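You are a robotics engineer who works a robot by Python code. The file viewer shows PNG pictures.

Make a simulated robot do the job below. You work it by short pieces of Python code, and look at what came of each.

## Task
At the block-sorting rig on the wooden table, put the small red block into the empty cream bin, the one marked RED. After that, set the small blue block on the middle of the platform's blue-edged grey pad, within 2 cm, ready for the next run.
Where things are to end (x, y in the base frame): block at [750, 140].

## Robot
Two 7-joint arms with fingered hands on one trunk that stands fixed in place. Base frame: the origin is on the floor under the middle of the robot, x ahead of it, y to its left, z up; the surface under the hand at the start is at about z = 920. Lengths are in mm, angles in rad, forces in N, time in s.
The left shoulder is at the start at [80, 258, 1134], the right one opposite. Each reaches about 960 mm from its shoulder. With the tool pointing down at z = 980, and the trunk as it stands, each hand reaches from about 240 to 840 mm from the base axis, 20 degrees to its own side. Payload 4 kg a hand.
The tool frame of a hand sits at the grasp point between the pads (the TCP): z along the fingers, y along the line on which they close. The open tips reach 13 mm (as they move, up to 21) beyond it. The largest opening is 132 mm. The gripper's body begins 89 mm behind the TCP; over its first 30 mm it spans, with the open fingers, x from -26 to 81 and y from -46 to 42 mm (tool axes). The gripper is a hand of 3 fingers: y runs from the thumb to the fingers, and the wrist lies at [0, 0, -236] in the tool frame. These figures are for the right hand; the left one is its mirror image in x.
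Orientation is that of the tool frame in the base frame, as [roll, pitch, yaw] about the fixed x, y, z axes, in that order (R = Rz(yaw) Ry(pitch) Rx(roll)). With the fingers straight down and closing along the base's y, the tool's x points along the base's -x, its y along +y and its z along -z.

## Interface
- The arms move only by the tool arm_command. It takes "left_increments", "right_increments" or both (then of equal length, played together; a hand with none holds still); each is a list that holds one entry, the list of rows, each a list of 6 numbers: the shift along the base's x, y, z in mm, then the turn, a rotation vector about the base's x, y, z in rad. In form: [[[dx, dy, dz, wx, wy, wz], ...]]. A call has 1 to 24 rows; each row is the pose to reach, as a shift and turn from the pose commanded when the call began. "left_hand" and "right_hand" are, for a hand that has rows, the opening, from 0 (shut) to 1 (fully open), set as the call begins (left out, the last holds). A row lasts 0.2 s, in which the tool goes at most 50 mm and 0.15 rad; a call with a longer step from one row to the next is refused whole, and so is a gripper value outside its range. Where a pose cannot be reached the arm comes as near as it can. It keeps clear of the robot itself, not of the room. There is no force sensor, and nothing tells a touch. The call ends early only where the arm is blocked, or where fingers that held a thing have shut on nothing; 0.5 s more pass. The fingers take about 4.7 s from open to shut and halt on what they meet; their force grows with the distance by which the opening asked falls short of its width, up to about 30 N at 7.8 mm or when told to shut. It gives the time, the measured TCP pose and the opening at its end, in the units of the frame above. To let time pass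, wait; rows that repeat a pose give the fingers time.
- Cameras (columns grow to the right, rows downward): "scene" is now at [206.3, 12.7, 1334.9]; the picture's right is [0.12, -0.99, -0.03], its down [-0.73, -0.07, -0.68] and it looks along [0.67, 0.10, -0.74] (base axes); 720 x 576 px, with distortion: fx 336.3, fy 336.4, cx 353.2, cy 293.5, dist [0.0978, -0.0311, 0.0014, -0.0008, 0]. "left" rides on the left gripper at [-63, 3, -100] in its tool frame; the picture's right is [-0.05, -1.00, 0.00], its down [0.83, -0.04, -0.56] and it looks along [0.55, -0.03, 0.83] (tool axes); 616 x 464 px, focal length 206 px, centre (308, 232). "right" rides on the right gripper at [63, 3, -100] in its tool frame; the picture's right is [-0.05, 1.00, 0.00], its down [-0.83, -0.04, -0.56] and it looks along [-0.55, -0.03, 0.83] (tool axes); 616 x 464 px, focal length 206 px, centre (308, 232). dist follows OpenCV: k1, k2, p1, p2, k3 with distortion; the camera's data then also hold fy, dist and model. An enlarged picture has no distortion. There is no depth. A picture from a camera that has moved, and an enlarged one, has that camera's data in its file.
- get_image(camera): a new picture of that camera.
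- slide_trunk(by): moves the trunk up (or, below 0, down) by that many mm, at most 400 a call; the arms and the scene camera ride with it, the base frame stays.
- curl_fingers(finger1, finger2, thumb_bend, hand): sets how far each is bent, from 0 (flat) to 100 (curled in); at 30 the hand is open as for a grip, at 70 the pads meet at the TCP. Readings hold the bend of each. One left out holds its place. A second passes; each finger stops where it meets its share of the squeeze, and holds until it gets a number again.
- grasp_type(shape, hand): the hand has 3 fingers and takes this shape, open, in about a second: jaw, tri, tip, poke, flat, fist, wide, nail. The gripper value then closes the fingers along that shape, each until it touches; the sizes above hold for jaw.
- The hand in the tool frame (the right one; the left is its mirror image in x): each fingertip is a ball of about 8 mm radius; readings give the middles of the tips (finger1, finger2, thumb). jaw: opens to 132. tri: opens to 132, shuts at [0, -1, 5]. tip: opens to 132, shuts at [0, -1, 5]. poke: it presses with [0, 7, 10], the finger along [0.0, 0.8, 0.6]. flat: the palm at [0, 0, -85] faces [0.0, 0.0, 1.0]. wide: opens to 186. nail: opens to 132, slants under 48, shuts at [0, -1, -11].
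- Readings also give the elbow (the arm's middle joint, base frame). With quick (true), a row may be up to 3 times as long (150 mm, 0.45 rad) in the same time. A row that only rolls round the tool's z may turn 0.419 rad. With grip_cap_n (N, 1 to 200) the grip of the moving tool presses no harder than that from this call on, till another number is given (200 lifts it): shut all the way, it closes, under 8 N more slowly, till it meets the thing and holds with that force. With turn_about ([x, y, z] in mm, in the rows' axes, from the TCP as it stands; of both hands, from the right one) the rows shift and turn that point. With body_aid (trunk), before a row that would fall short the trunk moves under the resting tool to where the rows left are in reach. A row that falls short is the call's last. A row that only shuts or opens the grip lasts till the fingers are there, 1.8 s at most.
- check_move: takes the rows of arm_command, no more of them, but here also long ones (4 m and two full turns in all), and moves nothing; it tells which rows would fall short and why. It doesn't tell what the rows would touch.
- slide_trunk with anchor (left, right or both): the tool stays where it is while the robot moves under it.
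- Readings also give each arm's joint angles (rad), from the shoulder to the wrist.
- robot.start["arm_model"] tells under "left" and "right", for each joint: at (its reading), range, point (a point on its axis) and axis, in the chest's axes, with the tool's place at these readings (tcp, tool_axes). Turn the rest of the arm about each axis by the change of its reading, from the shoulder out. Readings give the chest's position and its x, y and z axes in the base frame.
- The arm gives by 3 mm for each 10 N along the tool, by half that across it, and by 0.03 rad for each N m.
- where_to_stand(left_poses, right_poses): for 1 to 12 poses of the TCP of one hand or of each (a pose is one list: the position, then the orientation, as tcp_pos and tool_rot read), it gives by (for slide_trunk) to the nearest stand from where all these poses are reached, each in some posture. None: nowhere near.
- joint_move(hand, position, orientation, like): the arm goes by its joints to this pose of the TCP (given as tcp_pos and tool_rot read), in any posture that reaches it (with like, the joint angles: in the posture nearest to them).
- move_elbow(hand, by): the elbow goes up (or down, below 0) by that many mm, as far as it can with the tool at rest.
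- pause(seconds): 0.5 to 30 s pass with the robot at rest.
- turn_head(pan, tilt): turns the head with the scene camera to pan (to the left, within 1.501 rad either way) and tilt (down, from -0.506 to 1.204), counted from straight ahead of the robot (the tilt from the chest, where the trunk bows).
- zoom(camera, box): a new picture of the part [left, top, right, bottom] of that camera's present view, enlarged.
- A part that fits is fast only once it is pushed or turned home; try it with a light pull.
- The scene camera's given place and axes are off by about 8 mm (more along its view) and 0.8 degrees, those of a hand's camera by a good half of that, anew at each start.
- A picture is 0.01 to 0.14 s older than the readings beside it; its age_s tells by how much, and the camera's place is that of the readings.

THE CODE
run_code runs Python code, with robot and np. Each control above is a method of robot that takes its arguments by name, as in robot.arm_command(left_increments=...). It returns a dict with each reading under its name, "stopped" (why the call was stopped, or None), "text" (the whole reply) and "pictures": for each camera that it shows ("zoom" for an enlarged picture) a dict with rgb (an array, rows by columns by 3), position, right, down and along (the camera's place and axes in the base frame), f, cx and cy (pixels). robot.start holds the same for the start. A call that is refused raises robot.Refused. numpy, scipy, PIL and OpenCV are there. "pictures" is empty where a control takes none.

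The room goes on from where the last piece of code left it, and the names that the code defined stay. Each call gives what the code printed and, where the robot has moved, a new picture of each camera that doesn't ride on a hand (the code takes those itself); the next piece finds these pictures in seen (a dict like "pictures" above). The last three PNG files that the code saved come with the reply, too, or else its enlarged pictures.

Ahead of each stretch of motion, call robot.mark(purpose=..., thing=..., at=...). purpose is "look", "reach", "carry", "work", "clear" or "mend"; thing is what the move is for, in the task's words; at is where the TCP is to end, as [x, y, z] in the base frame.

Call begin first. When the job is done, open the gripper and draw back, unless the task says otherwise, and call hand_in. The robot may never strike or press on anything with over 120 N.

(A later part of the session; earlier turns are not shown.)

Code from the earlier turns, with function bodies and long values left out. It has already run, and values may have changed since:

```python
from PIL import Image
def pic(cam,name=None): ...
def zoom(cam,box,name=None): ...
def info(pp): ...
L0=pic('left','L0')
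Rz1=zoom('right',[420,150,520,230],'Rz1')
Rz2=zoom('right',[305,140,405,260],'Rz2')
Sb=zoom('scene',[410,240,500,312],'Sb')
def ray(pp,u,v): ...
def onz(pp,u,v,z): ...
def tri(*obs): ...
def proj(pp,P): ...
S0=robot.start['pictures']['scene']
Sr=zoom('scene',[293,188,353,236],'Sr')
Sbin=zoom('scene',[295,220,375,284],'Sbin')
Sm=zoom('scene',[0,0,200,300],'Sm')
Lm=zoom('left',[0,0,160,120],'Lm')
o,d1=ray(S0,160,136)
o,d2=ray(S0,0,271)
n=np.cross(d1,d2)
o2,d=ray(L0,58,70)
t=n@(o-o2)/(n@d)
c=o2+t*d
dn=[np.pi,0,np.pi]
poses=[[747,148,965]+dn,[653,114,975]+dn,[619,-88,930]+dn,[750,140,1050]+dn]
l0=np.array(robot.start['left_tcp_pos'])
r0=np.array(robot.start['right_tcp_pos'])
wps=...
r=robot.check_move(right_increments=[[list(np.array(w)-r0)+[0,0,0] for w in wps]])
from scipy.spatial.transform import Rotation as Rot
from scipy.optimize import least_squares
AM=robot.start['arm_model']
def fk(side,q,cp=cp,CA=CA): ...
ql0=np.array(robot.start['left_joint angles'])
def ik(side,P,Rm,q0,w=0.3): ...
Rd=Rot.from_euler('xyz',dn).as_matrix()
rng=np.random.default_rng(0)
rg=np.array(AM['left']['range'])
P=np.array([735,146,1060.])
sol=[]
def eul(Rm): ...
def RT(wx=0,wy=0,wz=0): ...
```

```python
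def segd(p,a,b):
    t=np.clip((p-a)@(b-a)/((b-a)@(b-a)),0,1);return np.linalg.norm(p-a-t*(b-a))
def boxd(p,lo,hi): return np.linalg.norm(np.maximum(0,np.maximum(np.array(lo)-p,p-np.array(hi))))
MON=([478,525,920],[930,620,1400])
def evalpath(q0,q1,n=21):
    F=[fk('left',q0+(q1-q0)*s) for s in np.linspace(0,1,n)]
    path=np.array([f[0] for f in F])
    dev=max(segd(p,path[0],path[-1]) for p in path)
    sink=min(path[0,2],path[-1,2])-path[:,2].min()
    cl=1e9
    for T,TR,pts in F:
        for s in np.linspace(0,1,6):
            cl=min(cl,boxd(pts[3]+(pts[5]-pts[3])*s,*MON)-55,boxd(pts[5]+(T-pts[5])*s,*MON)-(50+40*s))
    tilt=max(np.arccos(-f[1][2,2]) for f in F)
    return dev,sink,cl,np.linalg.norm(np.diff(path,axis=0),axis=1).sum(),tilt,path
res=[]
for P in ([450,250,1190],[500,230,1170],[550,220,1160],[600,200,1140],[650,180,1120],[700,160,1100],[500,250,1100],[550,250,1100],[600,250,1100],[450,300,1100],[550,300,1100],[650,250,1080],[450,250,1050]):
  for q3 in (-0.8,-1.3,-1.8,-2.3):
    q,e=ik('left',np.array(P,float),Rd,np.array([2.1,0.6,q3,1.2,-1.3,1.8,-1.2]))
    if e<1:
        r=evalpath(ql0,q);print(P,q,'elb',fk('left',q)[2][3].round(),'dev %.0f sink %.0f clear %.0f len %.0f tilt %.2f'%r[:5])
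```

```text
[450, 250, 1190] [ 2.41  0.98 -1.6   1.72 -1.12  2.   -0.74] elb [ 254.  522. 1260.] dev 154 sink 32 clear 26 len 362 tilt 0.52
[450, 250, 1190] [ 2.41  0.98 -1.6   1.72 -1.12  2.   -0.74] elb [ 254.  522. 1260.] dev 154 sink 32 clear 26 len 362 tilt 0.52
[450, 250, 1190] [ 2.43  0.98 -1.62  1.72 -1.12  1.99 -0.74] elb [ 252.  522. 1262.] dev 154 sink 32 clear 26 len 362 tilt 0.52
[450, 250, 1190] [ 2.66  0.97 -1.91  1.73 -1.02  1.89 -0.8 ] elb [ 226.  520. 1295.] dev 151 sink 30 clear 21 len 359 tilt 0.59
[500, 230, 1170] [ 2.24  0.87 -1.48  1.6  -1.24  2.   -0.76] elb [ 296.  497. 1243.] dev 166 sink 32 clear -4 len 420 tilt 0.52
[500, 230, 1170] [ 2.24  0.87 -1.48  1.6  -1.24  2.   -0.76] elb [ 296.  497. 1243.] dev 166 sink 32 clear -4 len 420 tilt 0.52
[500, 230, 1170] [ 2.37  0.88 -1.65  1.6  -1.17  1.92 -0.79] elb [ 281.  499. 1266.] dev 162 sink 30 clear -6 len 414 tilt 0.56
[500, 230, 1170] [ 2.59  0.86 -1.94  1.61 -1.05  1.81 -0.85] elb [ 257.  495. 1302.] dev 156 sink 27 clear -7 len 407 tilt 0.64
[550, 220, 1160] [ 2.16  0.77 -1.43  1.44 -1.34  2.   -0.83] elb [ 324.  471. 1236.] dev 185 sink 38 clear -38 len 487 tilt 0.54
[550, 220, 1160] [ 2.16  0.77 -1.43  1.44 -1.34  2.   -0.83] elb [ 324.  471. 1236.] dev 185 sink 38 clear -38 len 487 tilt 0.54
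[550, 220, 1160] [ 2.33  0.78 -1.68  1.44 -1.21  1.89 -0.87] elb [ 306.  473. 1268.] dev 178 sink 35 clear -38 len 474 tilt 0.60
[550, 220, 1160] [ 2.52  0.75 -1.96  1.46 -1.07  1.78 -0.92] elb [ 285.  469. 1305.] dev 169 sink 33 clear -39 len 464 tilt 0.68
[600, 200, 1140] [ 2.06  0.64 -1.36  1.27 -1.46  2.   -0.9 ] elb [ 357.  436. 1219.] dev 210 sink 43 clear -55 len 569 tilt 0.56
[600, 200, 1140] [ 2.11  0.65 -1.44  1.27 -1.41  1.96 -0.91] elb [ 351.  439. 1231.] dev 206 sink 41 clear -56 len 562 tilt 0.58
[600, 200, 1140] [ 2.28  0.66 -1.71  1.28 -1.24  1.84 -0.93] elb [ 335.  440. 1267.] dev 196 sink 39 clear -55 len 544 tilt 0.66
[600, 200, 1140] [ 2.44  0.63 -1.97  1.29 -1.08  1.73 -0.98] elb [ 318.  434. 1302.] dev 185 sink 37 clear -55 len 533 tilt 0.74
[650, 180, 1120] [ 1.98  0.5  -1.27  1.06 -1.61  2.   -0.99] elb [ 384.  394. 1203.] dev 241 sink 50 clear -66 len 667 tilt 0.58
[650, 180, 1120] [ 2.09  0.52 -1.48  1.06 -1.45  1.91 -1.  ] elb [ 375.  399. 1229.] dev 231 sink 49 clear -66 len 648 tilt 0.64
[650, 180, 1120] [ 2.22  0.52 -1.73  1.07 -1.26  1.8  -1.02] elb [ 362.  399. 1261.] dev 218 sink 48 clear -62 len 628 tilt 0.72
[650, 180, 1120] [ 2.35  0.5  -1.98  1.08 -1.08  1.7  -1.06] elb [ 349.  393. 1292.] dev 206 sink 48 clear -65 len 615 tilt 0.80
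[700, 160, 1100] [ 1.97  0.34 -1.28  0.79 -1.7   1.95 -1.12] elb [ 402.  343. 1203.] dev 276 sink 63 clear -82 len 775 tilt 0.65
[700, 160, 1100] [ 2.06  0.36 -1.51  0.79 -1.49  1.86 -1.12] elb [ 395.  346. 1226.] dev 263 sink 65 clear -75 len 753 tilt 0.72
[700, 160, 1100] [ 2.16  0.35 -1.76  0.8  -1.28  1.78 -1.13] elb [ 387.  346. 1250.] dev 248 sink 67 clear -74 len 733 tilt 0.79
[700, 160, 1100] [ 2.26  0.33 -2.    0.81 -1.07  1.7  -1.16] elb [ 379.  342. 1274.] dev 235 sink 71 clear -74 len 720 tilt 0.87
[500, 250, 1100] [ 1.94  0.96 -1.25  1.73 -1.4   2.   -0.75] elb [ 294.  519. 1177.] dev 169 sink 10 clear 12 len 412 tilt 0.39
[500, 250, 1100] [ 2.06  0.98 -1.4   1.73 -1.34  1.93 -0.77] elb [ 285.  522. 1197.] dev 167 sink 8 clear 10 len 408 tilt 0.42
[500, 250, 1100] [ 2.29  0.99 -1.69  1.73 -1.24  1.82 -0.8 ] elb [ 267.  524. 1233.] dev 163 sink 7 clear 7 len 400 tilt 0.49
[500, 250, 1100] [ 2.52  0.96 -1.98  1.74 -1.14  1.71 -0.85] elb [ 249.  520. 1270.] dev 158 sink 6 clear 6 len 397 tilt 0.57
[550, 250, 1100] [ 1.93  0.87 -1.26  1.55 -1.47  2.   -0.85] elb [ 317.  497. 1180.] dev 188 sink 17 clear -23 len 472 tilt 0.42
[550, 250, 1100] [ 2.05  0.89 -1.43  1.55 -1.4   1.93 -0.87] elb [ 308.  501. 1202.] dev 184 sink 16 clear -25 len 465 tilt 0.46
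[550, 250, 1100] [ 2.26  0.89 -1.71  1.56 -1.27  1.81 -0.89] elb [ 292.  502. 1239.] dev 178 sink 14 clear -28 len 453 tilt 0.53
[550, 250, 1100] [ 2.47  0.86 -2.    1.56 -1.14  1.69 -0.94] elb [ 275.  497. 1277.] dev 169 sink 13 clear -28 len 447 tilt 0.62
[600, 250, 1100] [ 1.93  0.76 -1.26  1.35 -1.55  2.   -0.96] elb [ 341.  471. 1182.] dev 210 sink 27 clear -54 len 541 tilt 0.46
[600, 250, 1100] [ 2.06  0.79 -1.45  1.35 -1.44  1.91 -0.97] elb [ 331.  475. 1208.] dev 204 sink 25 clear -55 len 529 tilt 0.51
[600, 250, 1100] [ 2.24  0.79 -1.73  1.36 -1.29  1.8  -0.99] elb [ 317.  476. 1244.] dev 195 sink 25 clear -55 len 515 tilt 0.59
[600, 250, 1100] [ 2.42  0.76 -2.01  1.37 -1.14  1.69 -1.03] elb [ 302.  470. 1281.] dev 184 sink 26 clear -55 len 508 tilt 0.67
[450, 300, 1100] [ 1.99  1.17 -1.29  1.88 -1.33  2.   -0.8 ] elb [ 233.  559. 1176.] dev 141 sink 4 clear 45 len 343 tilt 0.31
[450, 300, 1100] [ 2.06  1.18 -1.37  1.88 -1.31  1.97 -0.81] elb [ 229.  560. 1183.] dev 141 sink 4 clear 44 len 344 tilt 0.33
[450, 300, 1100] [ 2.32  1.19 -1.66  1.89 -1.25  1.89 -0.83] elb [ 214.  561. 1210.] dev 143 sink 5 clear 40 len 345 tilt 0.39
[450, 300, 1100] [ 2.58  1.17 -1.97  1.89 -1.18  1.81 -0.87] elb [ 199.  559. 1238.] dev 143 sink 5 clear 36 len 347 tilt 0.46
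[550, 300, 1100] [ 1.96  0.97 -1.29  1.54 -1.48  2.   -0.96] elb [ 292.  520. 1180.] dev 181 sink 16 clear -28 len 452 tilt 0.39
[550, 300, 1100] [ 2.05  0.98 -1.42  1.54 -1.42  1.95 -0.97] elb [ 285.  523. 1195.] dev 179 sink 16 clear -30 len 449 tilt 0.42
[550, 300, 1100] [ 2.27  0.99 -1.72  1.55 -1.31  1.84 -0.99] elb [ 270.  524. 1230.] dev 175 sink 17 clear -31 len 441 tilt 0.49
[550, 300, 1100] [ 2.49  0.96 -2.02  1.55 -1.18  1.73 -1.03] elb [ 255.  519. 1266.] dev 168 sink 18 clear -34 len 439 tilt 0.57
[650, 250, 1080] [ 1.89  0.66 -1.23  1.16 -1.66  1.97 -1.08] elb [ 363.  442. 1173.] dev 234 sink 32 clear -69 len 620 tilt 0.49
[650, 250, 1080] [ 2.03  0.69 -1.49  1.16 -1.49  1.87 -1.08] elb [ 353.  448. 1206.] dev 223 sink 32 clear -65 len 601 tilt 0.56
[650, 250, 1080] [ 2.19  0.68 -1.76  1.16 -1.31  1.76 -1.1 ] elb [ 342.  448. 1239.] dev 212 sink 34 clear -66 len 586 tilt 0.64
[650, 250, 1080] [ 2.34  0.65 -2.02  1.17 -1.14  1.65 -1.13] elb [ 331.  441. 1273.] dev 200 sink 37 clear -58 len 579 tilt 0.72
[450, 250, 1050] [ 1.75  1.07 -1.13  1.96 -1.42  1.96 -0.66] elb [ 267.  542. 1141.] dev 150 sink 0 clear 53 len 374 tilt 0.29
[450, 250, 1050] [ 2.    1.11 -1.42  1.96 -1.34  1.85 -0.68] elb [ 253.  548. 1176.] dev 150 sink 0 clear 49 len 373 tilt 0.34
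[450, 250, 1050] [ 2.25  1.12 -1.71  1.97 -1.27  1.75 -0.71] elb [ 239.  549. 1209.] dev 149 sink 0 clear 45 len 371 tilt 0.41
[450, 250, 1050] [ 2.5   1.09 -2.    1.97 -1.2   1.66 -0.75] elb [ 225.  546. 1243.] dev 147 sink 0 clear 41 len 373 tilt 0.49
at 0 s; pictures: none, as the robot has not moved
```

```python
for P in ([430,150,1100],[430,150,1060],[460,150,1100],[460,150,1060],[490,150,1060],[430,200,1100],[400,200,1100],[400,160,1080],[450,180,1070]):
  for q3 in (-1.2,-1.7):
    q,e=ik('left',np.array(P,float),Rd,np.array([1.9,0.8,q3,1.8,-1.3,1.7,-.7]))
    if e<1:
        r=evalpath(ql0,q);print(P,q,'elb',fk('left',q)[2][3].round(),'dev %.0f sink %.0f clear %.0f len %.0f tilt %.2f'%r[:5])
q,e=ik('left',np.array([450,170,1070.]),Rd,np.array([2.1,0.8,-1.7,1.8,-1.3,1.7,-.7]));qA=q
for s in np.linspace(0,1,11):
    T,TR,pts=fk('left',ql0+(q-ql0)*s);print(T.round(),'wrist',pts[5].round(),'elb',pts[3].round())
print(qA)
for w in wps:
    q,e=ik('left',np.array(w,float),Rd,q);print(w,q,round(e,2),fk('left',q)[2][3].round())
```

```text
[430, 150, 1100] [ 2.    0.81 -1.28  1.9  -1.27  1.93 -0.4 ] elb [ 328.  482. 1197.] dev 132 sink 0 clear 46 len 407 tilt 0.47
[430, 150, 1100] [ 2.19  0.84 -1.51  1.91 -1.18  1.82 -0.44] elb [ 308.  489. 1235.] dev 128 sink 0 clear 44 len 399 tilt 0.52
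[430, 150, 1060] [ 1.93  0.84 -1.31  1.96 -1.33  1.87 -0.4 ] elb [ 325.  489. 1179.] dev 138 sink 0 clear 50 len 417 tilt 0.43
[430, 150, 1060] [ 2.13  0.86 -1.54  1.97 -1.24  1.75 -0.43] elb [ 309.  495. 1219.] dev 132 sink 0 clear 48 len 410 tilt 0.49
[460, 150, 1100] [ 1.99  0.78 -1.3   1.81 -1.31  1.93 -0.47] elb [ 335.  474. 1196.] dev 142 sink 2 clear 28 len 433 tilt 0.48
[460, 150, 1100] [ 2.18  0.81 -1.53  1.82 -1.22  1.82 -0.51] elb [ 317.  480. 1235.] dev 137 sink 0 clear 27 len 423 tilt 0.54
[460, 150, 1060] [ 1.93  0.81 -1.32  1.87 -1.36  1.87 -0.46] elb [ 333.  481. 1179.] dev 147 sink 0 clear 33 len 441 tilt 0.45
[460, 150, 1060] [ 2.12  0.83 -1.55  1.87 -1.27  1.76 -0.5 ] elb [ 317.  487. 1219.] dev 141 sink 0 clear 31 len 431 tilt 0.51
[490, 150, 1060] [ 1.93  0.77 -1.34  1.77 -1.39  1.88 -0.53] elb [ 340.  472. 1179.] dev 158 sink 0 clear 16 len 468 tilt 0.46
[490, 150, 1060] [ 2.12  0.79 -1.57  1.78 -1.29  1.76 -0.56] elb [ 326.  477. 1219.] dev 151 sink 0 clear 14 len 456 tilt 0.53
[430, 200, 1100] [ 1.97  0.95 -1.25  1.94 -1.28  1.96 -0.5 ] elb [ 297.  515. 1185.] dev 139 sink 1 clear 54 len 370 tilt 0.40
[430, 200, 1100] [ 2.19  0.98 -1.5   1.94 -1.2   1.86 -0.54] elb [ 277.  521. 1220.] dev 137 sink 0 clear 52 len 366 tilt 0.46
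[400, 200, 1100] [ 1.98  0.98 -1.24  2.03 -1.23  1.96 -0.44] elb [ 287.  523. 1185.] dev 131 sink 0 clear 72 len 346 tilt 0.39
[400, 200, 1100] [ 2.2   1.02 -1.48  2.03 -1.17  1.86 -0.49] elb [ 267.  529. 1219.] dev 129 sink 0 clear 70 len 344 tilt 0.44
[400, 160, 1080] [ 1.97  0.88 -1.28  2.03 -1.26  1.9  -0.35] elb [ 313.  500. 1186.] dev 128 sink 0 clear 66 len 381 tilt 0.43
[400, 160, 1080] [ 2.17  0.91 -1.51  2.04 -1.18  1.79 -0.4 ] elb [ 294.  507. 1224.] dev 123 sink 0 clear 65 len 376 tilt 0.48
[450, 180, 1070] [ 1.93  0.89 -1.3   1.91 -1.34  1.9  -0.5 ] elb [ 312.  503. 1177.] dev 146 sink 0 clear 43 len 407 tilt 0.41
[450, 180, 1070] [ 2.14  0.92 -1.54  1.91 -1.26  1.79 -0.54] elb [ 295.  508. 1215.] dev 141 sink 0 clear 41 len 400 tilt 0.47
[ 411.  258. 1199.] wrist [ 410.  258. 1435.] elb [ 123.  493. 1377.]
[ 407.  321. 1202.] wrist [ 392.  343. 1437.] elb [  81.  529. 1340.]
[ 401.  365. 1190.] wrist [ 377.  412. 1420.] elb [  56.  559. 1292.]
[ 401.  385. 1166.] wrist [ 372.  458. 1389.] elb [  50.  580. 1240.]
[ 409.  382. 1140.] wrist [ 382.  477. 1354.] elb [  65.  593. 1192.]
[ 422.  358. 1117.] wrist [ 404.  468. 1325.] elb [  97.  597. 1154.]
[ 435.  318. 1100.] wrist [ 430.  432. 1307.] elb [ 140.  593. 1133.]
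[ 444.  271. 1090.] wrist [ 452.  377. 1302.] elb [ 189.  580. 1130.]
[ 448.  225. 1083.] wrist [ 463.  308. 1304.] elb [ 235.  560. 1148.]
[ 449.  189. 1076.] wrist [ 462.  236. 1308.] elb [ 273.  534. 1183.]
[ 450.  170. 1070.] wrist [ 450.  170. 1306.] elb [ 296.  502. 1231.]
[ 2.21  0.89 -1.62  1.91 -1.22  1.75 -0.53]
[747, 148, 1050] [ 2.05  0.19 -1.77  0.5  -1.32  1.73 -1.27] 0.0 [ 408.  291. 1218.]
[747, 148, 965] [ 1.95  0.26 -1.78  0.64 -1.34  1.6  -1.2 ] 0.0 [ 412.  313. 1183.]
[747, 148, 1020] [ 2.02  0.22 -1.77  0.56 -1.32  1.69 -1.24] 0.0 [ 410.  302. 1206.]
[653, 114, 1020] [ 2.08  0.44 -1.74  1.14 -1.31  1.64 -0.89] 0.0 [ 387.  375. 1221.]
[653, 114, 965] [ 2.01  0.46 -1.77  1.18 -1.35  1.56 -0.87] 0.0 [ 391.  381. 1199.]
[653, 114, 1020] [ 2.08  0.44 -1.74  1.14 -1.31  1.64 -0.89] 0.0 [ 387.  375. 1221.]
[619, -88, 1020] [ 2.06 -0.02 -1.72  0.85 -1.26  1.64 -0.7 ] 0.0 [ 407.  218. 1221.]
[619, -88, 930] [ 1.94 -0.   -1.77  0.92 -1.32  1.51 -0.67] 0.0 [ 415.  225. 1182.]
[619, -88, 1020] [ 2.06 -0.02 -1.72  0.85 -1.26  1.64 -0.7 ] 0.0 [ 407.  218. 1221.]
[750, 140, 1020] [ 2.02  0.19 -1.78  0.52 -1.31  1.69 -1.25] 0.0 [ 411.  290. 1205.]
at 0 s; pictures: none, as the robot has not moved
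```

```python
PA=[435,185,1090]
qA,e=ik('left',np.array(PA,float),Rd,np.array([2.1,0.85,-1.65,1.9,-1.3,1.75,-.6]));print(qA,e,evalpath(ql0,qA)[:5])
robot.mark(purpose='reach',thing='small red block',at=[747,146,967])
r=robot.joint_move(hand='left',position=PA,orientation=dn,like=[float(x) for x in qA])
print(r['text'])
```

```text
[ 2.21  0.94 -1.56  1.94 -1.2   1.81 -0.53] 6.348553164543138e-05 (np.float64(135.24689448830787), np.float64(0.0), np.float64(47.687840754816364), np.float64(379.3097418841554), np.float64(0.4817211604318114))
t: 5.6
left_tcp_pos: [437.0, 187.1, 1089.8]
left_tool_rot: [-3.136, -0.005, -3.138]
left_grip_width: 131.8
left_shape: jaw
left_bend: [30.0, 30.0, 30.0]
left_fingertips: [[-11.5, 73.7, 5.2], [12.1, 73.8, 5.3], [0.4, -74.9, 4.1]]
left_joint angles: [2.276, 0.948, -1.627, 1.95, -1.169, 1.778, -0.531]
left_elbow: [276.9, 515.2, 1239.7]
right_tcp_pos: [536.1, -178.0, 1226.6]
right_tool_rot: [3.139, -0.001, -3.141]
right_grip_width: 131.7
right_shape: jaw
right_bend: [30.0, 30.0, 30.0]
right_fingertips: [[12.0, 73.9, 5.6], [-11.9, 74.1, 5.2], [-0.4, -74.4, 3.6]]
right_joint angles: [2.375, 0.646, -1.574, 1.335, -1.168, 2.011, 2.351]
right_elbow: [320.1, -433.4, 1297.4]
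trunk travel left (down, up): [-174.0, 288.0]
chest position: [45.3, -0.5, 1141.6]
chest axes: [[0.9768, -0.0001, -0.2143], [0.0, 1.0, -0.0002], [0.2143, 0.0002, 0.9768]]
head pan, tilt: [0.127, 0.614]
at 6 s; pictures: scene
```

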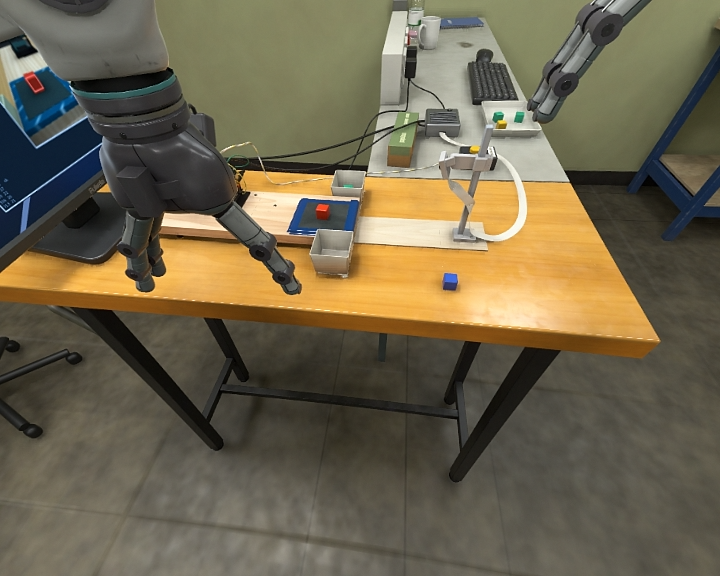

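```python
from scipy.interpolate import PchipInterpolator
cmd={'left':[np.array(r['left_tcp_pos'],float),Rot.from_euler('xyz',r['left_tool_rot']).as_matrix()],
     'right':[np.array(r['right_tcp_pos'],float),Rot.from_euler('xyz',r['right_tool_rot']).as_matrix()]}
def mkrows(side,pts,Rm=None,n=None,step=30):
    p0,R0_=cmd[side]
    P=np.vstack([p0]+[np.array(p,float) for p in pts])
    d=np.r_[0,np.cumsum(np.maximum(np.linalg.norm(np.diff(P,axis=0),axis=1),1e-3))]
    f=PchipInterpolator(d/d[-1],P)
    w=np.zeros(3) if Rm is None else Rot.from_matrix(Rm@R0_.T).as_rotvec()
    if n is None: n=int(min(24,max(2,np.ceil(d[-1]*1.3/step),np.ceil(np.linalg.norm(w)*1.4/0.13))))
    u=np.arange(1,n+1)/n; s=0.4*u+0.6*(3*u**2-2*u**3)
    return [[float(x) for x in np.r_[f(min(si,1))-p0,w*si]] for si in s]
def commit(side,rows):
    cmd[side][0]=cmd[side][0]+np.array(rows[-1][:3]);cmd[side][1]=Rot.from_rotvec(rows[-1][3:]).as_matrix()@cmd[side][1]
def show(r):
    print('stopped',r['stopped'])
    for k in r:
        if k.startswith('left') or k in('t','right_tcp_pos','chest position') or 'short' in k: print(k,r[k])
def go(pts,Rm=None,n=None,step=30,hand=None,right=None,**kw):
    rows=mkrows('left',pts,Rm,n,step);a={'left_increments':[rows]}
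    if right is not None:
        rr=mkrows('right',right,None,len(rows));a['right_increments']=[rr]
    c=robot.check_move(**a)
    if 'would fall short' in c['text']: print('NOT MOVED',c['text']);return None
    if hand is not None:a['left_hand']=hand
    r=robot.arm_command(**a,**kw);commit('left',rows)
    if right is not None: commit('right',rr)
    show(r);print('cmd',cmd['left'][0]);return r
r=go([[640,158,1070],[744,146,1020]],RT(wz=-0.075),step=38,hand=0.42)
L1=pic('left','L1');info(L1)
```

```text
stopped None
t 8.6
left_tcp_pos [742.5, 144.7, 1020.8]
left_tool_rot [3.138, 0.001, 3.065]
left_grip_width 54.8
left_shape jaw
left_bend [53.0, 53.0, 53.0]
left_fingertips [[-11.5, 34.4, 5.7], [11.7, 34.7, 6.1], [0.0, -37.2, 4.6]]
left_joint angles [2.037, 0.264, -1.759, 0.665, -1.332, 1.682, -1.253]
left_elbow [407.6, 318.6, 1211.3]
right_tcp_pos [536.7, -178.9, 1228.1]
left joints allow a turn about the tool's z of [1.745, -4.189]
chest position [48.4, -1.1, 1139.6]
cmd [ 744.  146. 1020.]
{'position': array([ 804.8,  140.6, 1122.1]), 'right': array([-0.02, -1.  , -0.  ]), 'down': array([-0.83,  0.02,  0.55]), 'along': array([-0.55,  0.02, -0.83]), 'f': 205.9, 'cx': 308.0, 'cy': 232.0, 'age_s': 0.052} (464, 616, 3)
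at 9 s; pictures: scene, L1.png
```

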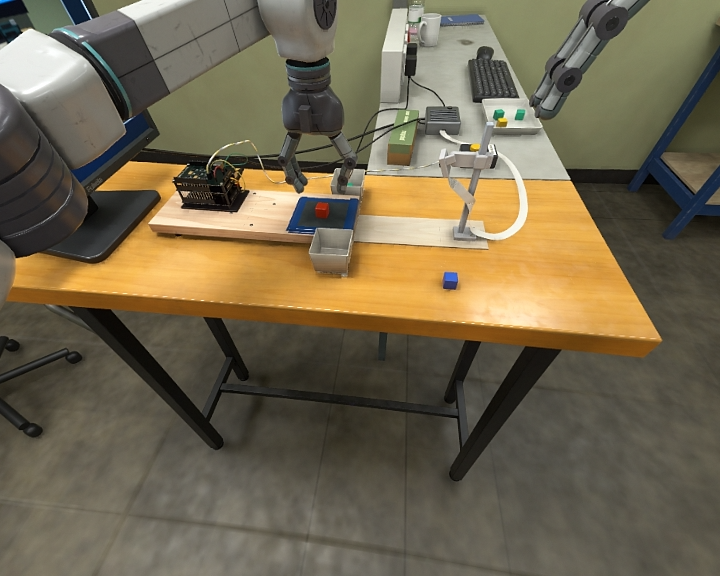

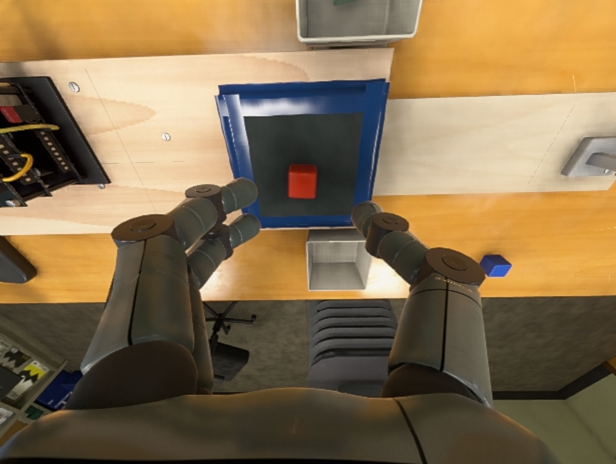

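```python
La=zoom('left',[215,100,395,240],'La');info(La)
Lb=zoom('left',[280,215,400,305],'Lb');info(Lb)
Sa=zoom('scene',[262,135,392,240],'Sa');info(Sa)
r1=r
```

```text
{'position': array([ 804.8,  140.6, 1122.1]), 'right': array([-0.02, -1.  , -0.  ]), 'down': array([-0.83,  0.02,  0.55]), 'along': array([-0.55,  0.02, -0.83]), 'f': 682.4, 'cx': 317.9, 'cy': 437.5, 'age_s': 0.052} (464, 616, 3)
{'position': array([ 804.8,  140.6, 1122.1]), 'right': array([-0.02, -1.  , -0.  ]), 'down': array([-0.83,  0.02,  0.55]), 'along': array([-0.55,  0.02, -0.83]), 'f': 1057.0, 'cx': 143.7, 'cy': 88.3, 'age_s': 0.052} (464, 616, 3)
{'position': array([ 209.2,   11.8, 1333. ]), 'right': array([ 0.12, -0.99, -0.03]), 'down': array([-0.74, -0.07, -0.67]), 'along': array([ 0.67,  0.1 , -0.74]), 'f': 1877.5, 'cx': 504.1, 'cy': 871.6, 'age_s': 0.03} (579, 720, 3)
at 9 s; pictures: La.png, Lb.png, Sa.png
```

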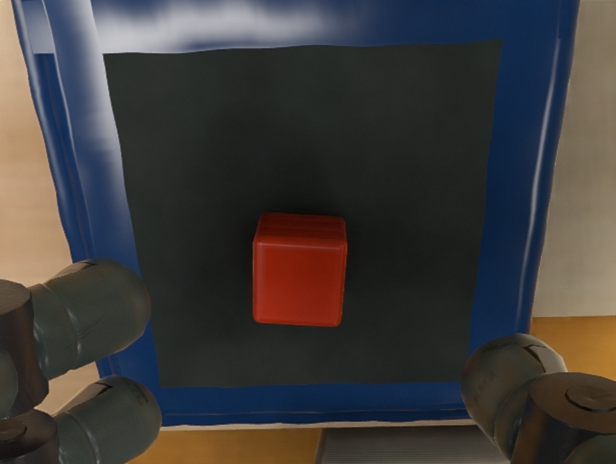

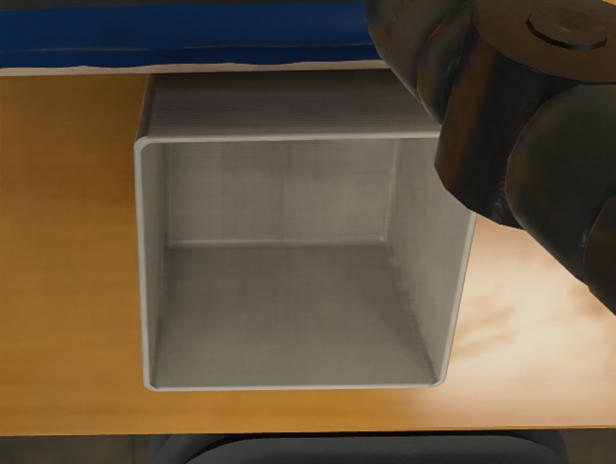

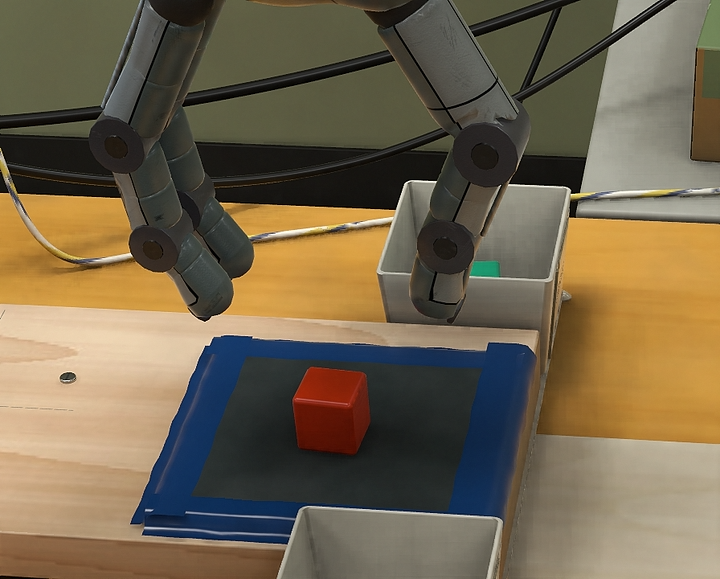

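```python
from PIL import ImageDraw
def tips(r):
    Rm=Rot.from_euler('xyz',r['left_tool_rot']).as_matrix()
    return [np.array(r['left_tcp_pos'])+Rm@np.array(t) for t in r['left_fingertips']]
def overlay(pp,r,name,extra=()):
    im=Image.fromarray(pp['rgb']).copy();d=ImageDraw.Draw(im)
    for t in tips(r):
        u,v=proj(pp,t);rad=8*pp['f']/((t-pp['position'])@pp['along'])
        d.ellipse([u-rad,v-rad,u+rad,v+rad],outline='yellow');d.ellipse([u-1,v-1,u+1,v+1],fill='yellow');print(name,t,round(u,1),round(v,1),round(rad,1))
    for P in extra:
        u,v=proj(pp,P);d.ellipse([u-2,v-2,u+2,v+2],fill='cyan')
    im.save(name+'.png')
overlay(La,r1,'La_o');overlay(Sa,r1,'Sa_o')
print('red top',tri((La,299.5,285),(Sa,330,386)))
for a,b in (((104,54),(246,357)),((502,41),(480,368)),((470,382),(449,512)),((160,387),(193,497))):
    print('pad',tri((La,*a),(Sa,*b)))
print('bin FL',tri((Lb,135,138),(Sa,299,506)),'NL',tri((Lb,143,391),(Sbin,130,307)),'NR',tri((Lb,445,386),(Sbin,480,332)))
for z in (970,973,976):
    c=[onz(La,u,v,z) for u,v in ((253,240),(348,245),(342,328),(253,323))];print(z,c,np.mean(c,0))
print('blue',tri((L1,498,262),(Sb,335,298)))
```

```text
La_o [ 756.61  178.14 1015.24] 107.0 330.5 46.9
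La_o [ 733.5   180.21 1014.81] 120.4 441.9 42.2
La_o [ 739.66  107.63 1016.07] 510.6 410.6 44.1
Sa_o [ 756.61  178.14 1015.24] 234.9 260.0 24.4
Sa_o [ 733.5   180.21 1014.81] 212.9 298.3 25.0
Sa_o [ 739.66  107.63 1016.07] 439.4 293.8 25.1
red top (array([748.18, 147.73, 974.46]), [1.0405722622814335, 1.0405722622814655])
pad (array([793.38, 189.04, 954.74]), [1.4975068440148274, 1.4975068440148411])
pad (array([793.81, 103.35, 954.92]), [0.845356216834767, 0.8453562168348163])
pad (array([710.52, 102.11, 953.33]), [1.4002726852916214, 1.4002726852917073])
pad (array([710.58, 189.57, 953.13]), [1.2302819575880444, 1.2302819575878765])
bin FL (array([690.79, 147.15, 967.05]), [1.6740308124173275, 1.6740308124172927]) NL (array([621.96, 146.9 , 966.41]), [1.2257584454256432, 1.2257584454257213]) NR (array([622.14,  81.29, 965.98]), [1.2927287320594698, 1.2927287320595053])
970 [array([757.48, 156.93, 970.  ]), array([755.87, 135.61, 970.  ]), array([735.63, 137.04, 970.  ]), array([737.39, 158.46, 970.  ])] [746.59 147.01 970.  ]
973 [array([758.41, 156.6 , 973.  ]), array([756.84, 135.71, 973.  ]), array([736.99, 137.11, 973.  ]), array([738.72, 158.1 , 973.  ])] [747.74 146.88 973.  ]
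976 [array([759.35, 156.28, 976.  ]), array([757.8, 135.8, 976. ]), array([738.35, 137.18, 976.  ]), array([740.05, 157.75, 976.  ])] [748.89 146.75 976.  ]
blue (array([627.63, -89.94, 929.32]), [0.2910167753610724, 0.29101677536105386])
at 9 s; pictures: La_o.png, Sa_o.png
```

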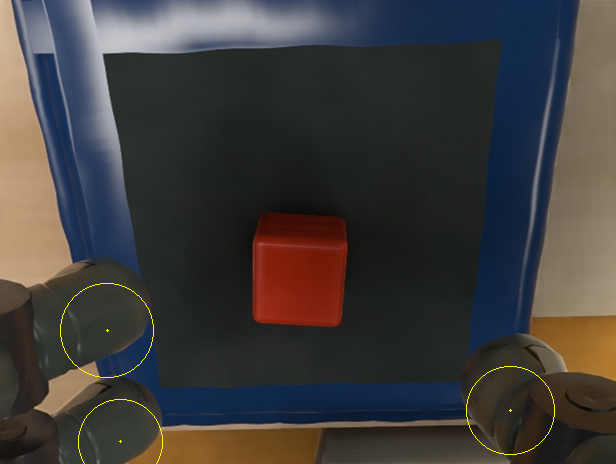

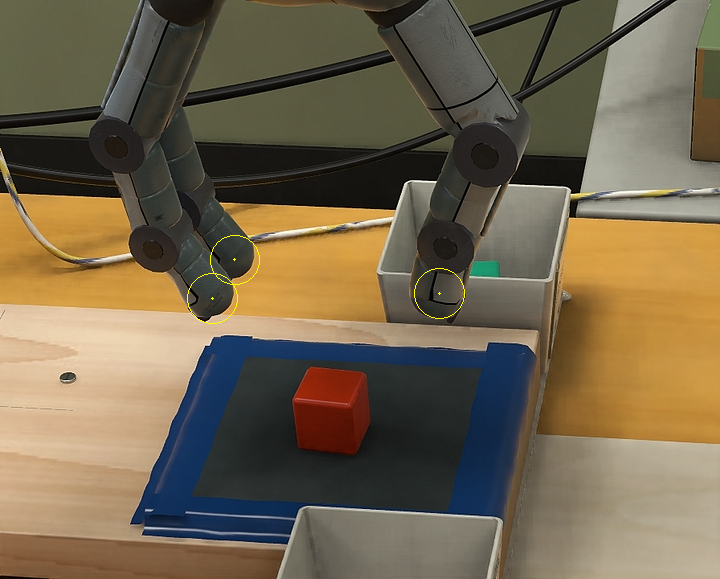

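```python
def corr(pp,x):
    B=np.array([pp['right'],pp['down'],pp['along']]).T
    B2=B@Rot.from_rotvec(x[3:]).as_matrix()
    q=dict(pp);q['position']=pp['position']+B@x[:3];q['right'],q['down'],q['along']=B2.T;return q
CI={'S':0,'L':1,'R':2}
feat={
 'redtop':[('L',La,299.5,285),('S',Sa,330,386),('S',Sr,355,229)],
 'p1':[('L',La,104,54),('S',Sa,246,357),('S',Sr,174,166)],
 'p2':[('L',La,502,41),('S',Sa,480,368),('S',Sr,682,192)],
 'p3':[('L',La,470,382),('S',Sr,609,497)],
 'p4':[('L',La,160,387),('S',Sa,193,497),('S',Sr,56,465),('R',Rz1,421,396)],
 'bFL':[('L',Lb,135,138),('S',Sa,299,506),('S',Sbin,201,79)],
 'bNL':[('L',Lb,143,391),('S',Sbin,128,308),('R',Rz1,434,172)],
 'bNR':[('L',Lb,445,386),('S',Sbin,481,333),('R',Rz1,216,182)],
 'bluetop':[('S',Sb,335,298),('R',Rz2,311,155)],
 'plank':[('S',Sb,622,83),('R',Rz2,166,309)],
 's1':[('S',Sb,249,231),('R',Rz2,320,214)],'s2':[('S',Sb,293,171),('R',Rz2,299,247)],
}
T1=tips(r1)
known=[('L',La,104,307,T1[0]),('L',La,120,418,T1[1]),('L',La,511,384,T1[2]),('S',Sa,230,255,T1[0]),('S',Sa,208,294,T1[1]),('S',Sa,437,291,T1[2])]
def ba():
    names=list(feat)
    X0=np.array([tri(*[o[1:] for o in feat[k]])[0] for k in names])
    def res1(c,pp,u,v,P,x):
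        q=corr(pp,x[6*CI[c]:6*CI[c]+6]);o,d=ray(q,u,v);e=(P-o)-d*((P-o)@d);return e
    def f(x):
        out=[x[0:6]/[4,4,7,.009,.009,.009],x[6:12]/[2.5,2.5,4,.006,.006,.006],x[12:18]/[2.5,2.5,4,.006,.006,.006]]
        X=x[18:].reshape(-1,3)
        for k,P in zip(names,X):
            for o in feat[k]: out.append(res1(*o,P,x)/0.7)
        for o in known: out.append(res1(*o,x)/0.6)
        out.append([(X[names.index('s1'),2]-920)/3,(X[names.index('s2'),2]-920)/3])
        zs=np.array([X[names.index(k),2] for k in('p1','p2','p3','p4')]);out.append((zs-zs.mean())/0.7)
        return np.concatenate(out)
    s=least_squares(f,np.r_[np.zeros(18),X0.ravel()],x_scale='jac')
    print('cost',s.cost);print(s.x[:18].reshape(3,6)*[1,1,1,57.3,57.3,57.3])
    X=dict(zip(names,s.x[18:].reshape(-1,3)))
    for k in X:print(k,X[k])
    print('pad centre',np.mean([X[k] for k in('p1','p2','p3','p4')],0))
    return s.x[:18].reshape(3,6),X
OFF,X=ba()
```

```text
cost 5.581474628831476
[[ 0.63 -0.71 -0.33 -0.17  0.11 -0.13]
 [ 0.27  4.05  0.23 -0.16 -0.08  0.14]
 [ 1.3  -0.13  2.7   0.06 -0.04 -0.07]]
redtop [744.17 146.43 975.64]
p1 [789.73 187.83 955.56]
p2 [789.96 101.69 955.45]
p3 [706.48 100.99 955.36]
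p4 [706.72 188.37 955.18]
bFL [686.8  145.9  968.81]
bNL [617.96 145.85 968.38]
bNR [617.74  80.14 968.15]
bluetop [616.47 -89.33 939.67]
plank [ 710.8  -163.22  923.21]
s1 [657.63 -77.38 918.8 ]
s2 [676.5  -87.77 920.21]
pad centre [748.22 144.72 955.39]
at 9 s; pictures: none, as the robot has not moved
```

```python
cmd['left'][0]=np.array(r1['left_tcp_pos'],float)
robot.mark(purpose='reach',thing='small red block',at=[744.2,147,973.5])
r=go([[744.2,147,973.5]],RT(wz=-0.078),n=5,hand=0.31)
La2=zoom('left',[235,170,385,290],'La2');Sa2=zoom('scene',[285,175,360,235],'Sa2')
overlay(corr(Sa2,OFF[0]),r,'Sa2_o',[X['redtop']])
```

```text
stopped None
t 10.1
left_tcp_pos [744.8, 146.0, 972.6]
left_tool_rot [3.136, 0.001, 3.057]
left_grip_width 41.1
left_shape jaw
left_bend [58.0, 58.0, 57.0]
left_fingertips [[-11.6, 28.2, 4.7], [11.7, 27.8, 4.2], [-0.3, -28.9, 3.5]]
left_joint angles [1.976, 0.286, -1.768, 0.709, -1.353, 1.613, -1.246]
left_elbow [409.9, 323.3, 1190.2]
right_tcp_pos [536.7, -178.8, 1228.0]
left joints allow a turn about the tool's z of [1.745, -4.189]
chest position [48.4, -1.1, 1139.5]
cmd [744.2 147.  973.5]
Sa2_o [758.75 173.14 968.07] 238.8 280.6 39.9
Sa2_o [735.5  174.71 968.54] 205.9 344.9 40.9
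Sa2_o [742.66 117.2  968.94] 501.3 337.0 40.9
at 10 s; pictures: scene, La2.png, Sa2.png, Sa2_o.png
```

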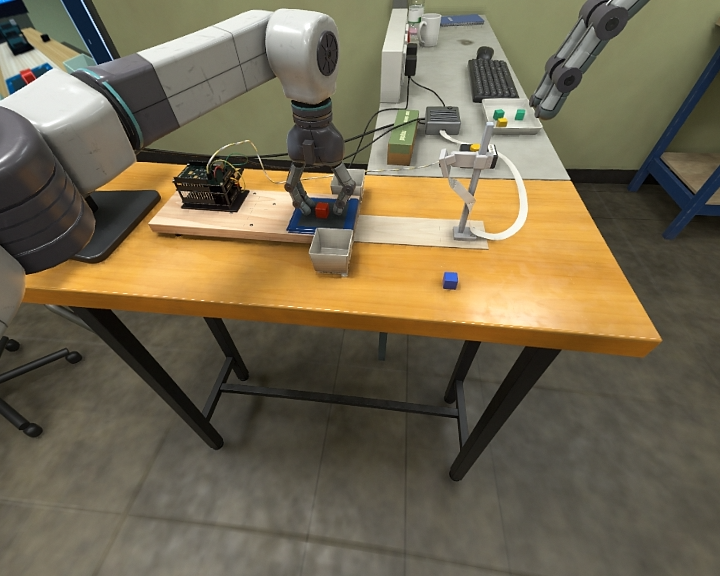

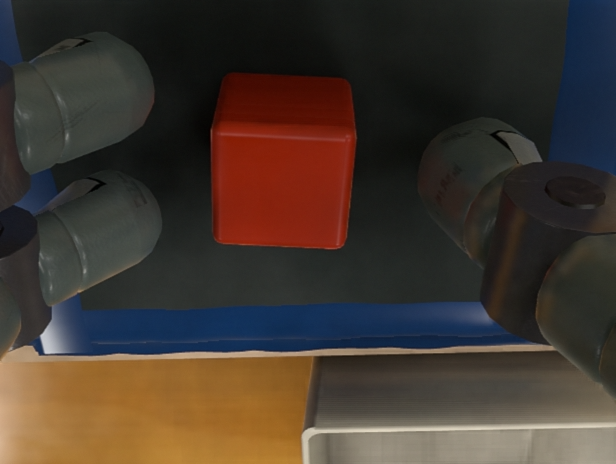

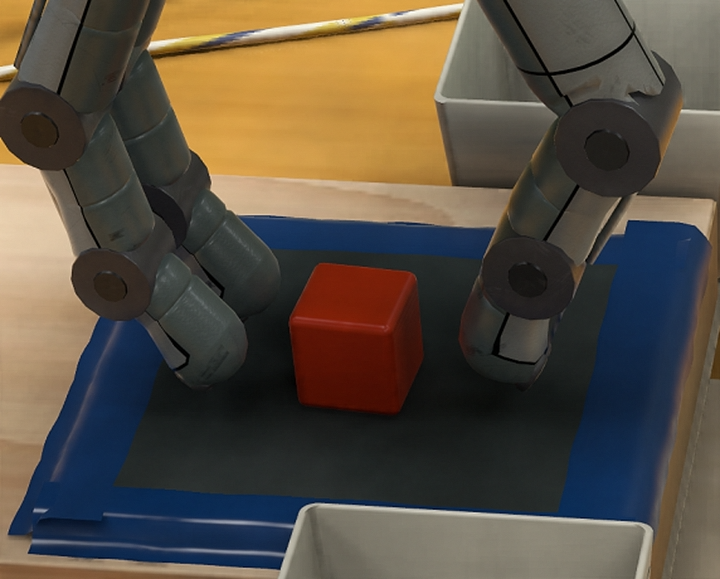

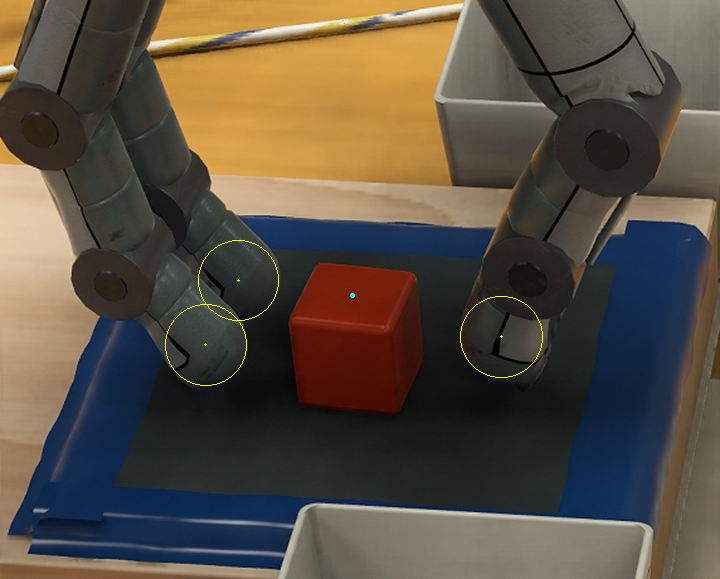

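```python
r=robot.arm_command(left_increments=[[[0,0,0,0,0,0]]],left_hand=0.0,grip_cap_n=10)
show(r)
La3=zoom('left',[235,170,385,290],'La3');Sa3=zoom('scene',[285,175,360,235],'Sa3')
```

```text
stopped None
t 12.4
left_tcp_pos [744.3, 146.4, 973.6]
left_tool_rot [3.136, 0.001, 3.057]
left_grip_width 18.2
left_shape jaw
left_bend [66.0, 66.0, 64.0]
left_fingertips [[-11.6, 15.0, 5.6], [12.2, 15.4, 4.9], [0.2, -18.0, 4.3]]
left_joint angles [1.977, 0.291, -1.768, 0.716, -1.353, 1.613, -1.244]
left_elbow [408.0, 325.6, 1191.3]
right_tcp_pos [537.0, -179.0, 1227.9]
left joints allow a turn about the tool's z of [1.745, -4.189]
chest position [48.6, -1.1, 1139.5]
at 12 s; pictures: scene, La3.png, Sa3.png
```

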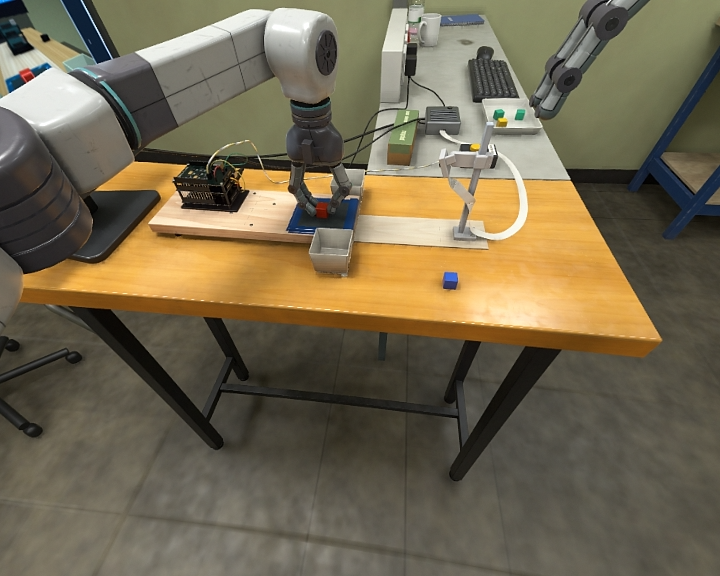

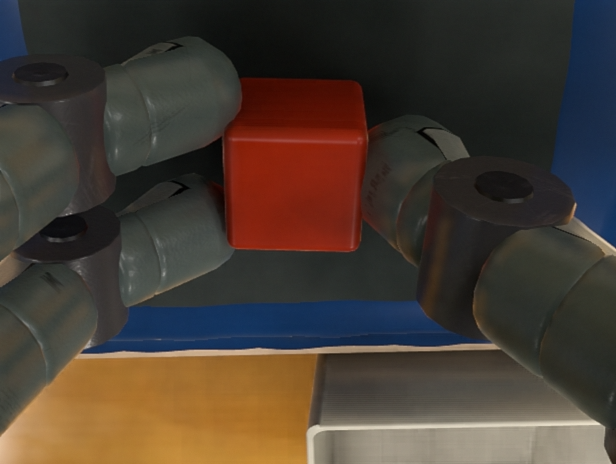

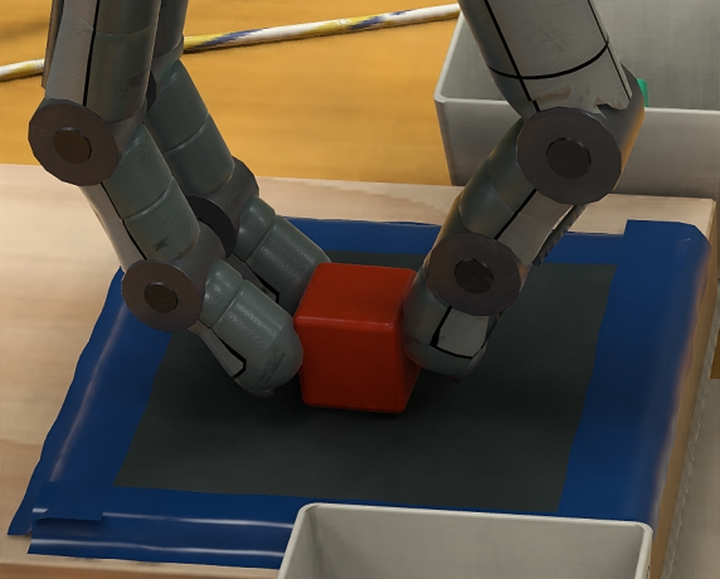

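```python
r3=r
Rm=Rot.from_euler('xyz',r3['left_tool_rot']).as_matrix();T=np.array(r3['left_tcp_pos'])
def ontool(pp,u,v,xt):
    o,d=ray(pp,u,v);o=Rm.T@(o-T);d=Rm.T@d;return o+d*(xt-o[0])/d[0]
C=corr(Sa3,OFF[0])
print('finger DIP',ontool(C,158,297,20.5),ontool(C,122,297,20.5),'PIP',ontool(C,71,145,21),ontool(C,28,145,21))
print('thumb DIP',ontool(C,473,276,10),ontool(C,519,276,10),'PIP',ontool(C,568,157,11),ontool(C,620,157,11))
print('block top in tool',Rm.T@(tri((C,357,294),(corr(La3,OFF[1]),295,195))[0]-T))
```

```text
finger DIP [ 20.5   31.86 -11.16] [ 20.5   39.18 -10.29] PIP [ 21.    44.07 -42.46] [ 21.    52.56 -41.56]
thumb DIP [ 10.   -27.65 -15.93] [ 10.   -36.64 -16.97] PIP [ 11.   -47.41 -43.74] [ 11.   -57.08 -44.77]
block top in tool [-0.55 -0.11 -1.95]
at 12 s; pictures: none, as the robot has not moved
```

```python
robot.mark(purpose='carry',thing='small red block',at=[652.3,114,977.5])
r=go([[742,146,1002],[700,131,1014],[654,114.5,1002],[652.3,114,977.5]],RT(wz=0),n=12)
La4=zoom('left',[215,150,405,300],'La4');Sa4=zoom('scene',[285,200,385,280],'Sa4')
```

```text
stopped None
t 15.2
left_tcp_pos [651.1, 114.1, 977.4]
left_tool_rot [3.134, 0.005, 3.137]
left_grip_width 18.2
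left_shape jaw
left_bend [66.0, 66.0, 64.0]
left_fingertips [[-11.6, 15.0, 5.6], [12.2, 15.4, 4.9], [0.2, -18.0, 4.3]]
left_joint angles [2.039, 0.473, -1.765, 1.218, -1.346, 1.576, -0.852]
left_elbow [388.0, 385.2, 1207.3]
right_tcp_pos [537.0, -178.8, 1227.8]
left joints allow a turn about the tool's z of [2.094, -3.84]
chest position [46.8, 0.6, 1142.0]
cmd [652.3 114.  977.5]
at 15 s; pictures: scene, La4.png, Sa4.png
```

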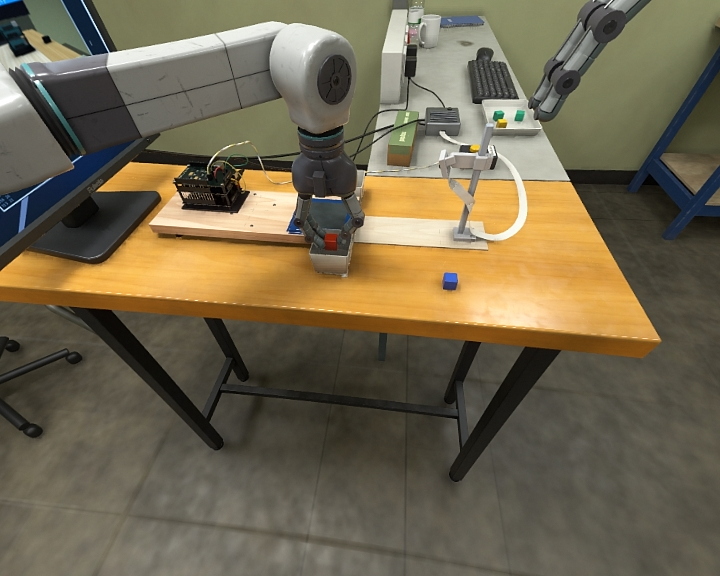

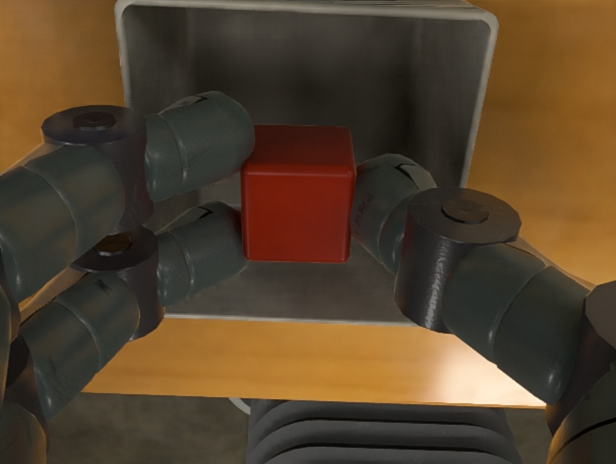

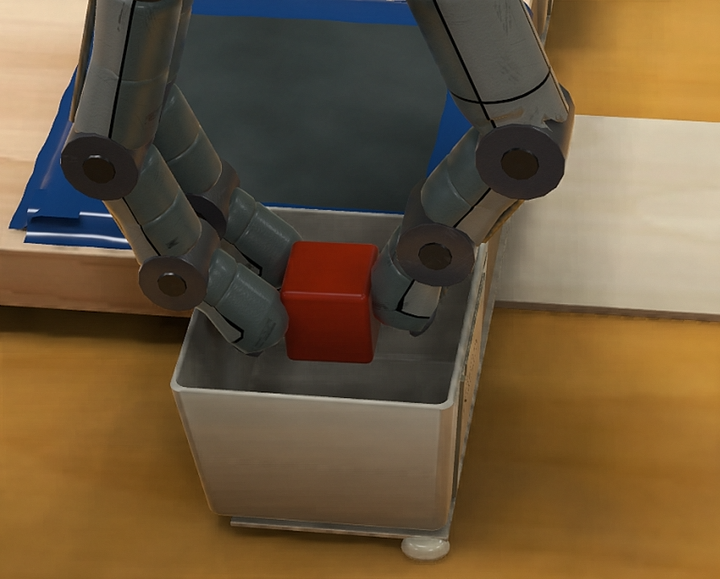

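```python
robot.mark(purpose='clear',thing='small red block',at=[652.3,114,977.5])
r=robot.arm_command(left_increments=[[[0,0,0,0,0,0]]],left_hand=0.205)
show(r)
La5=zoom('left',[215,150,405,300],'La5');Sa5=zoom('scene',[285,200,385,280],'Sa5')
```

```text
stopped None
t 16.4
left_tcp_pos [651.1, 114.0, 977.8]
left_tool_rot [3.134, 0.005, 3.137]
left_grip_width 25.4
left_shape jaw
left_bend [62.0, 62.0, 62.0]
left_fingertips [[-11.9, 20.8, 4.7], [11.9, 21.7, 4.6], [-0.2, -22.0, 4.3]]
left_joint angles [2.039, 0.473, -1.765, 1.218, -1.344, 1.576, -0.852]
left_elbow [388.0, 385.2, 1207.3]
right_tcp_pos [537.0, -178.9, 1227.9]
left joints allow a turn about the tool's z of [2.094, -3.84]
chest position [46.7, 0.6, 1142.1]
at 16 s; pictures: scene, La5.png, Sa5.png
```

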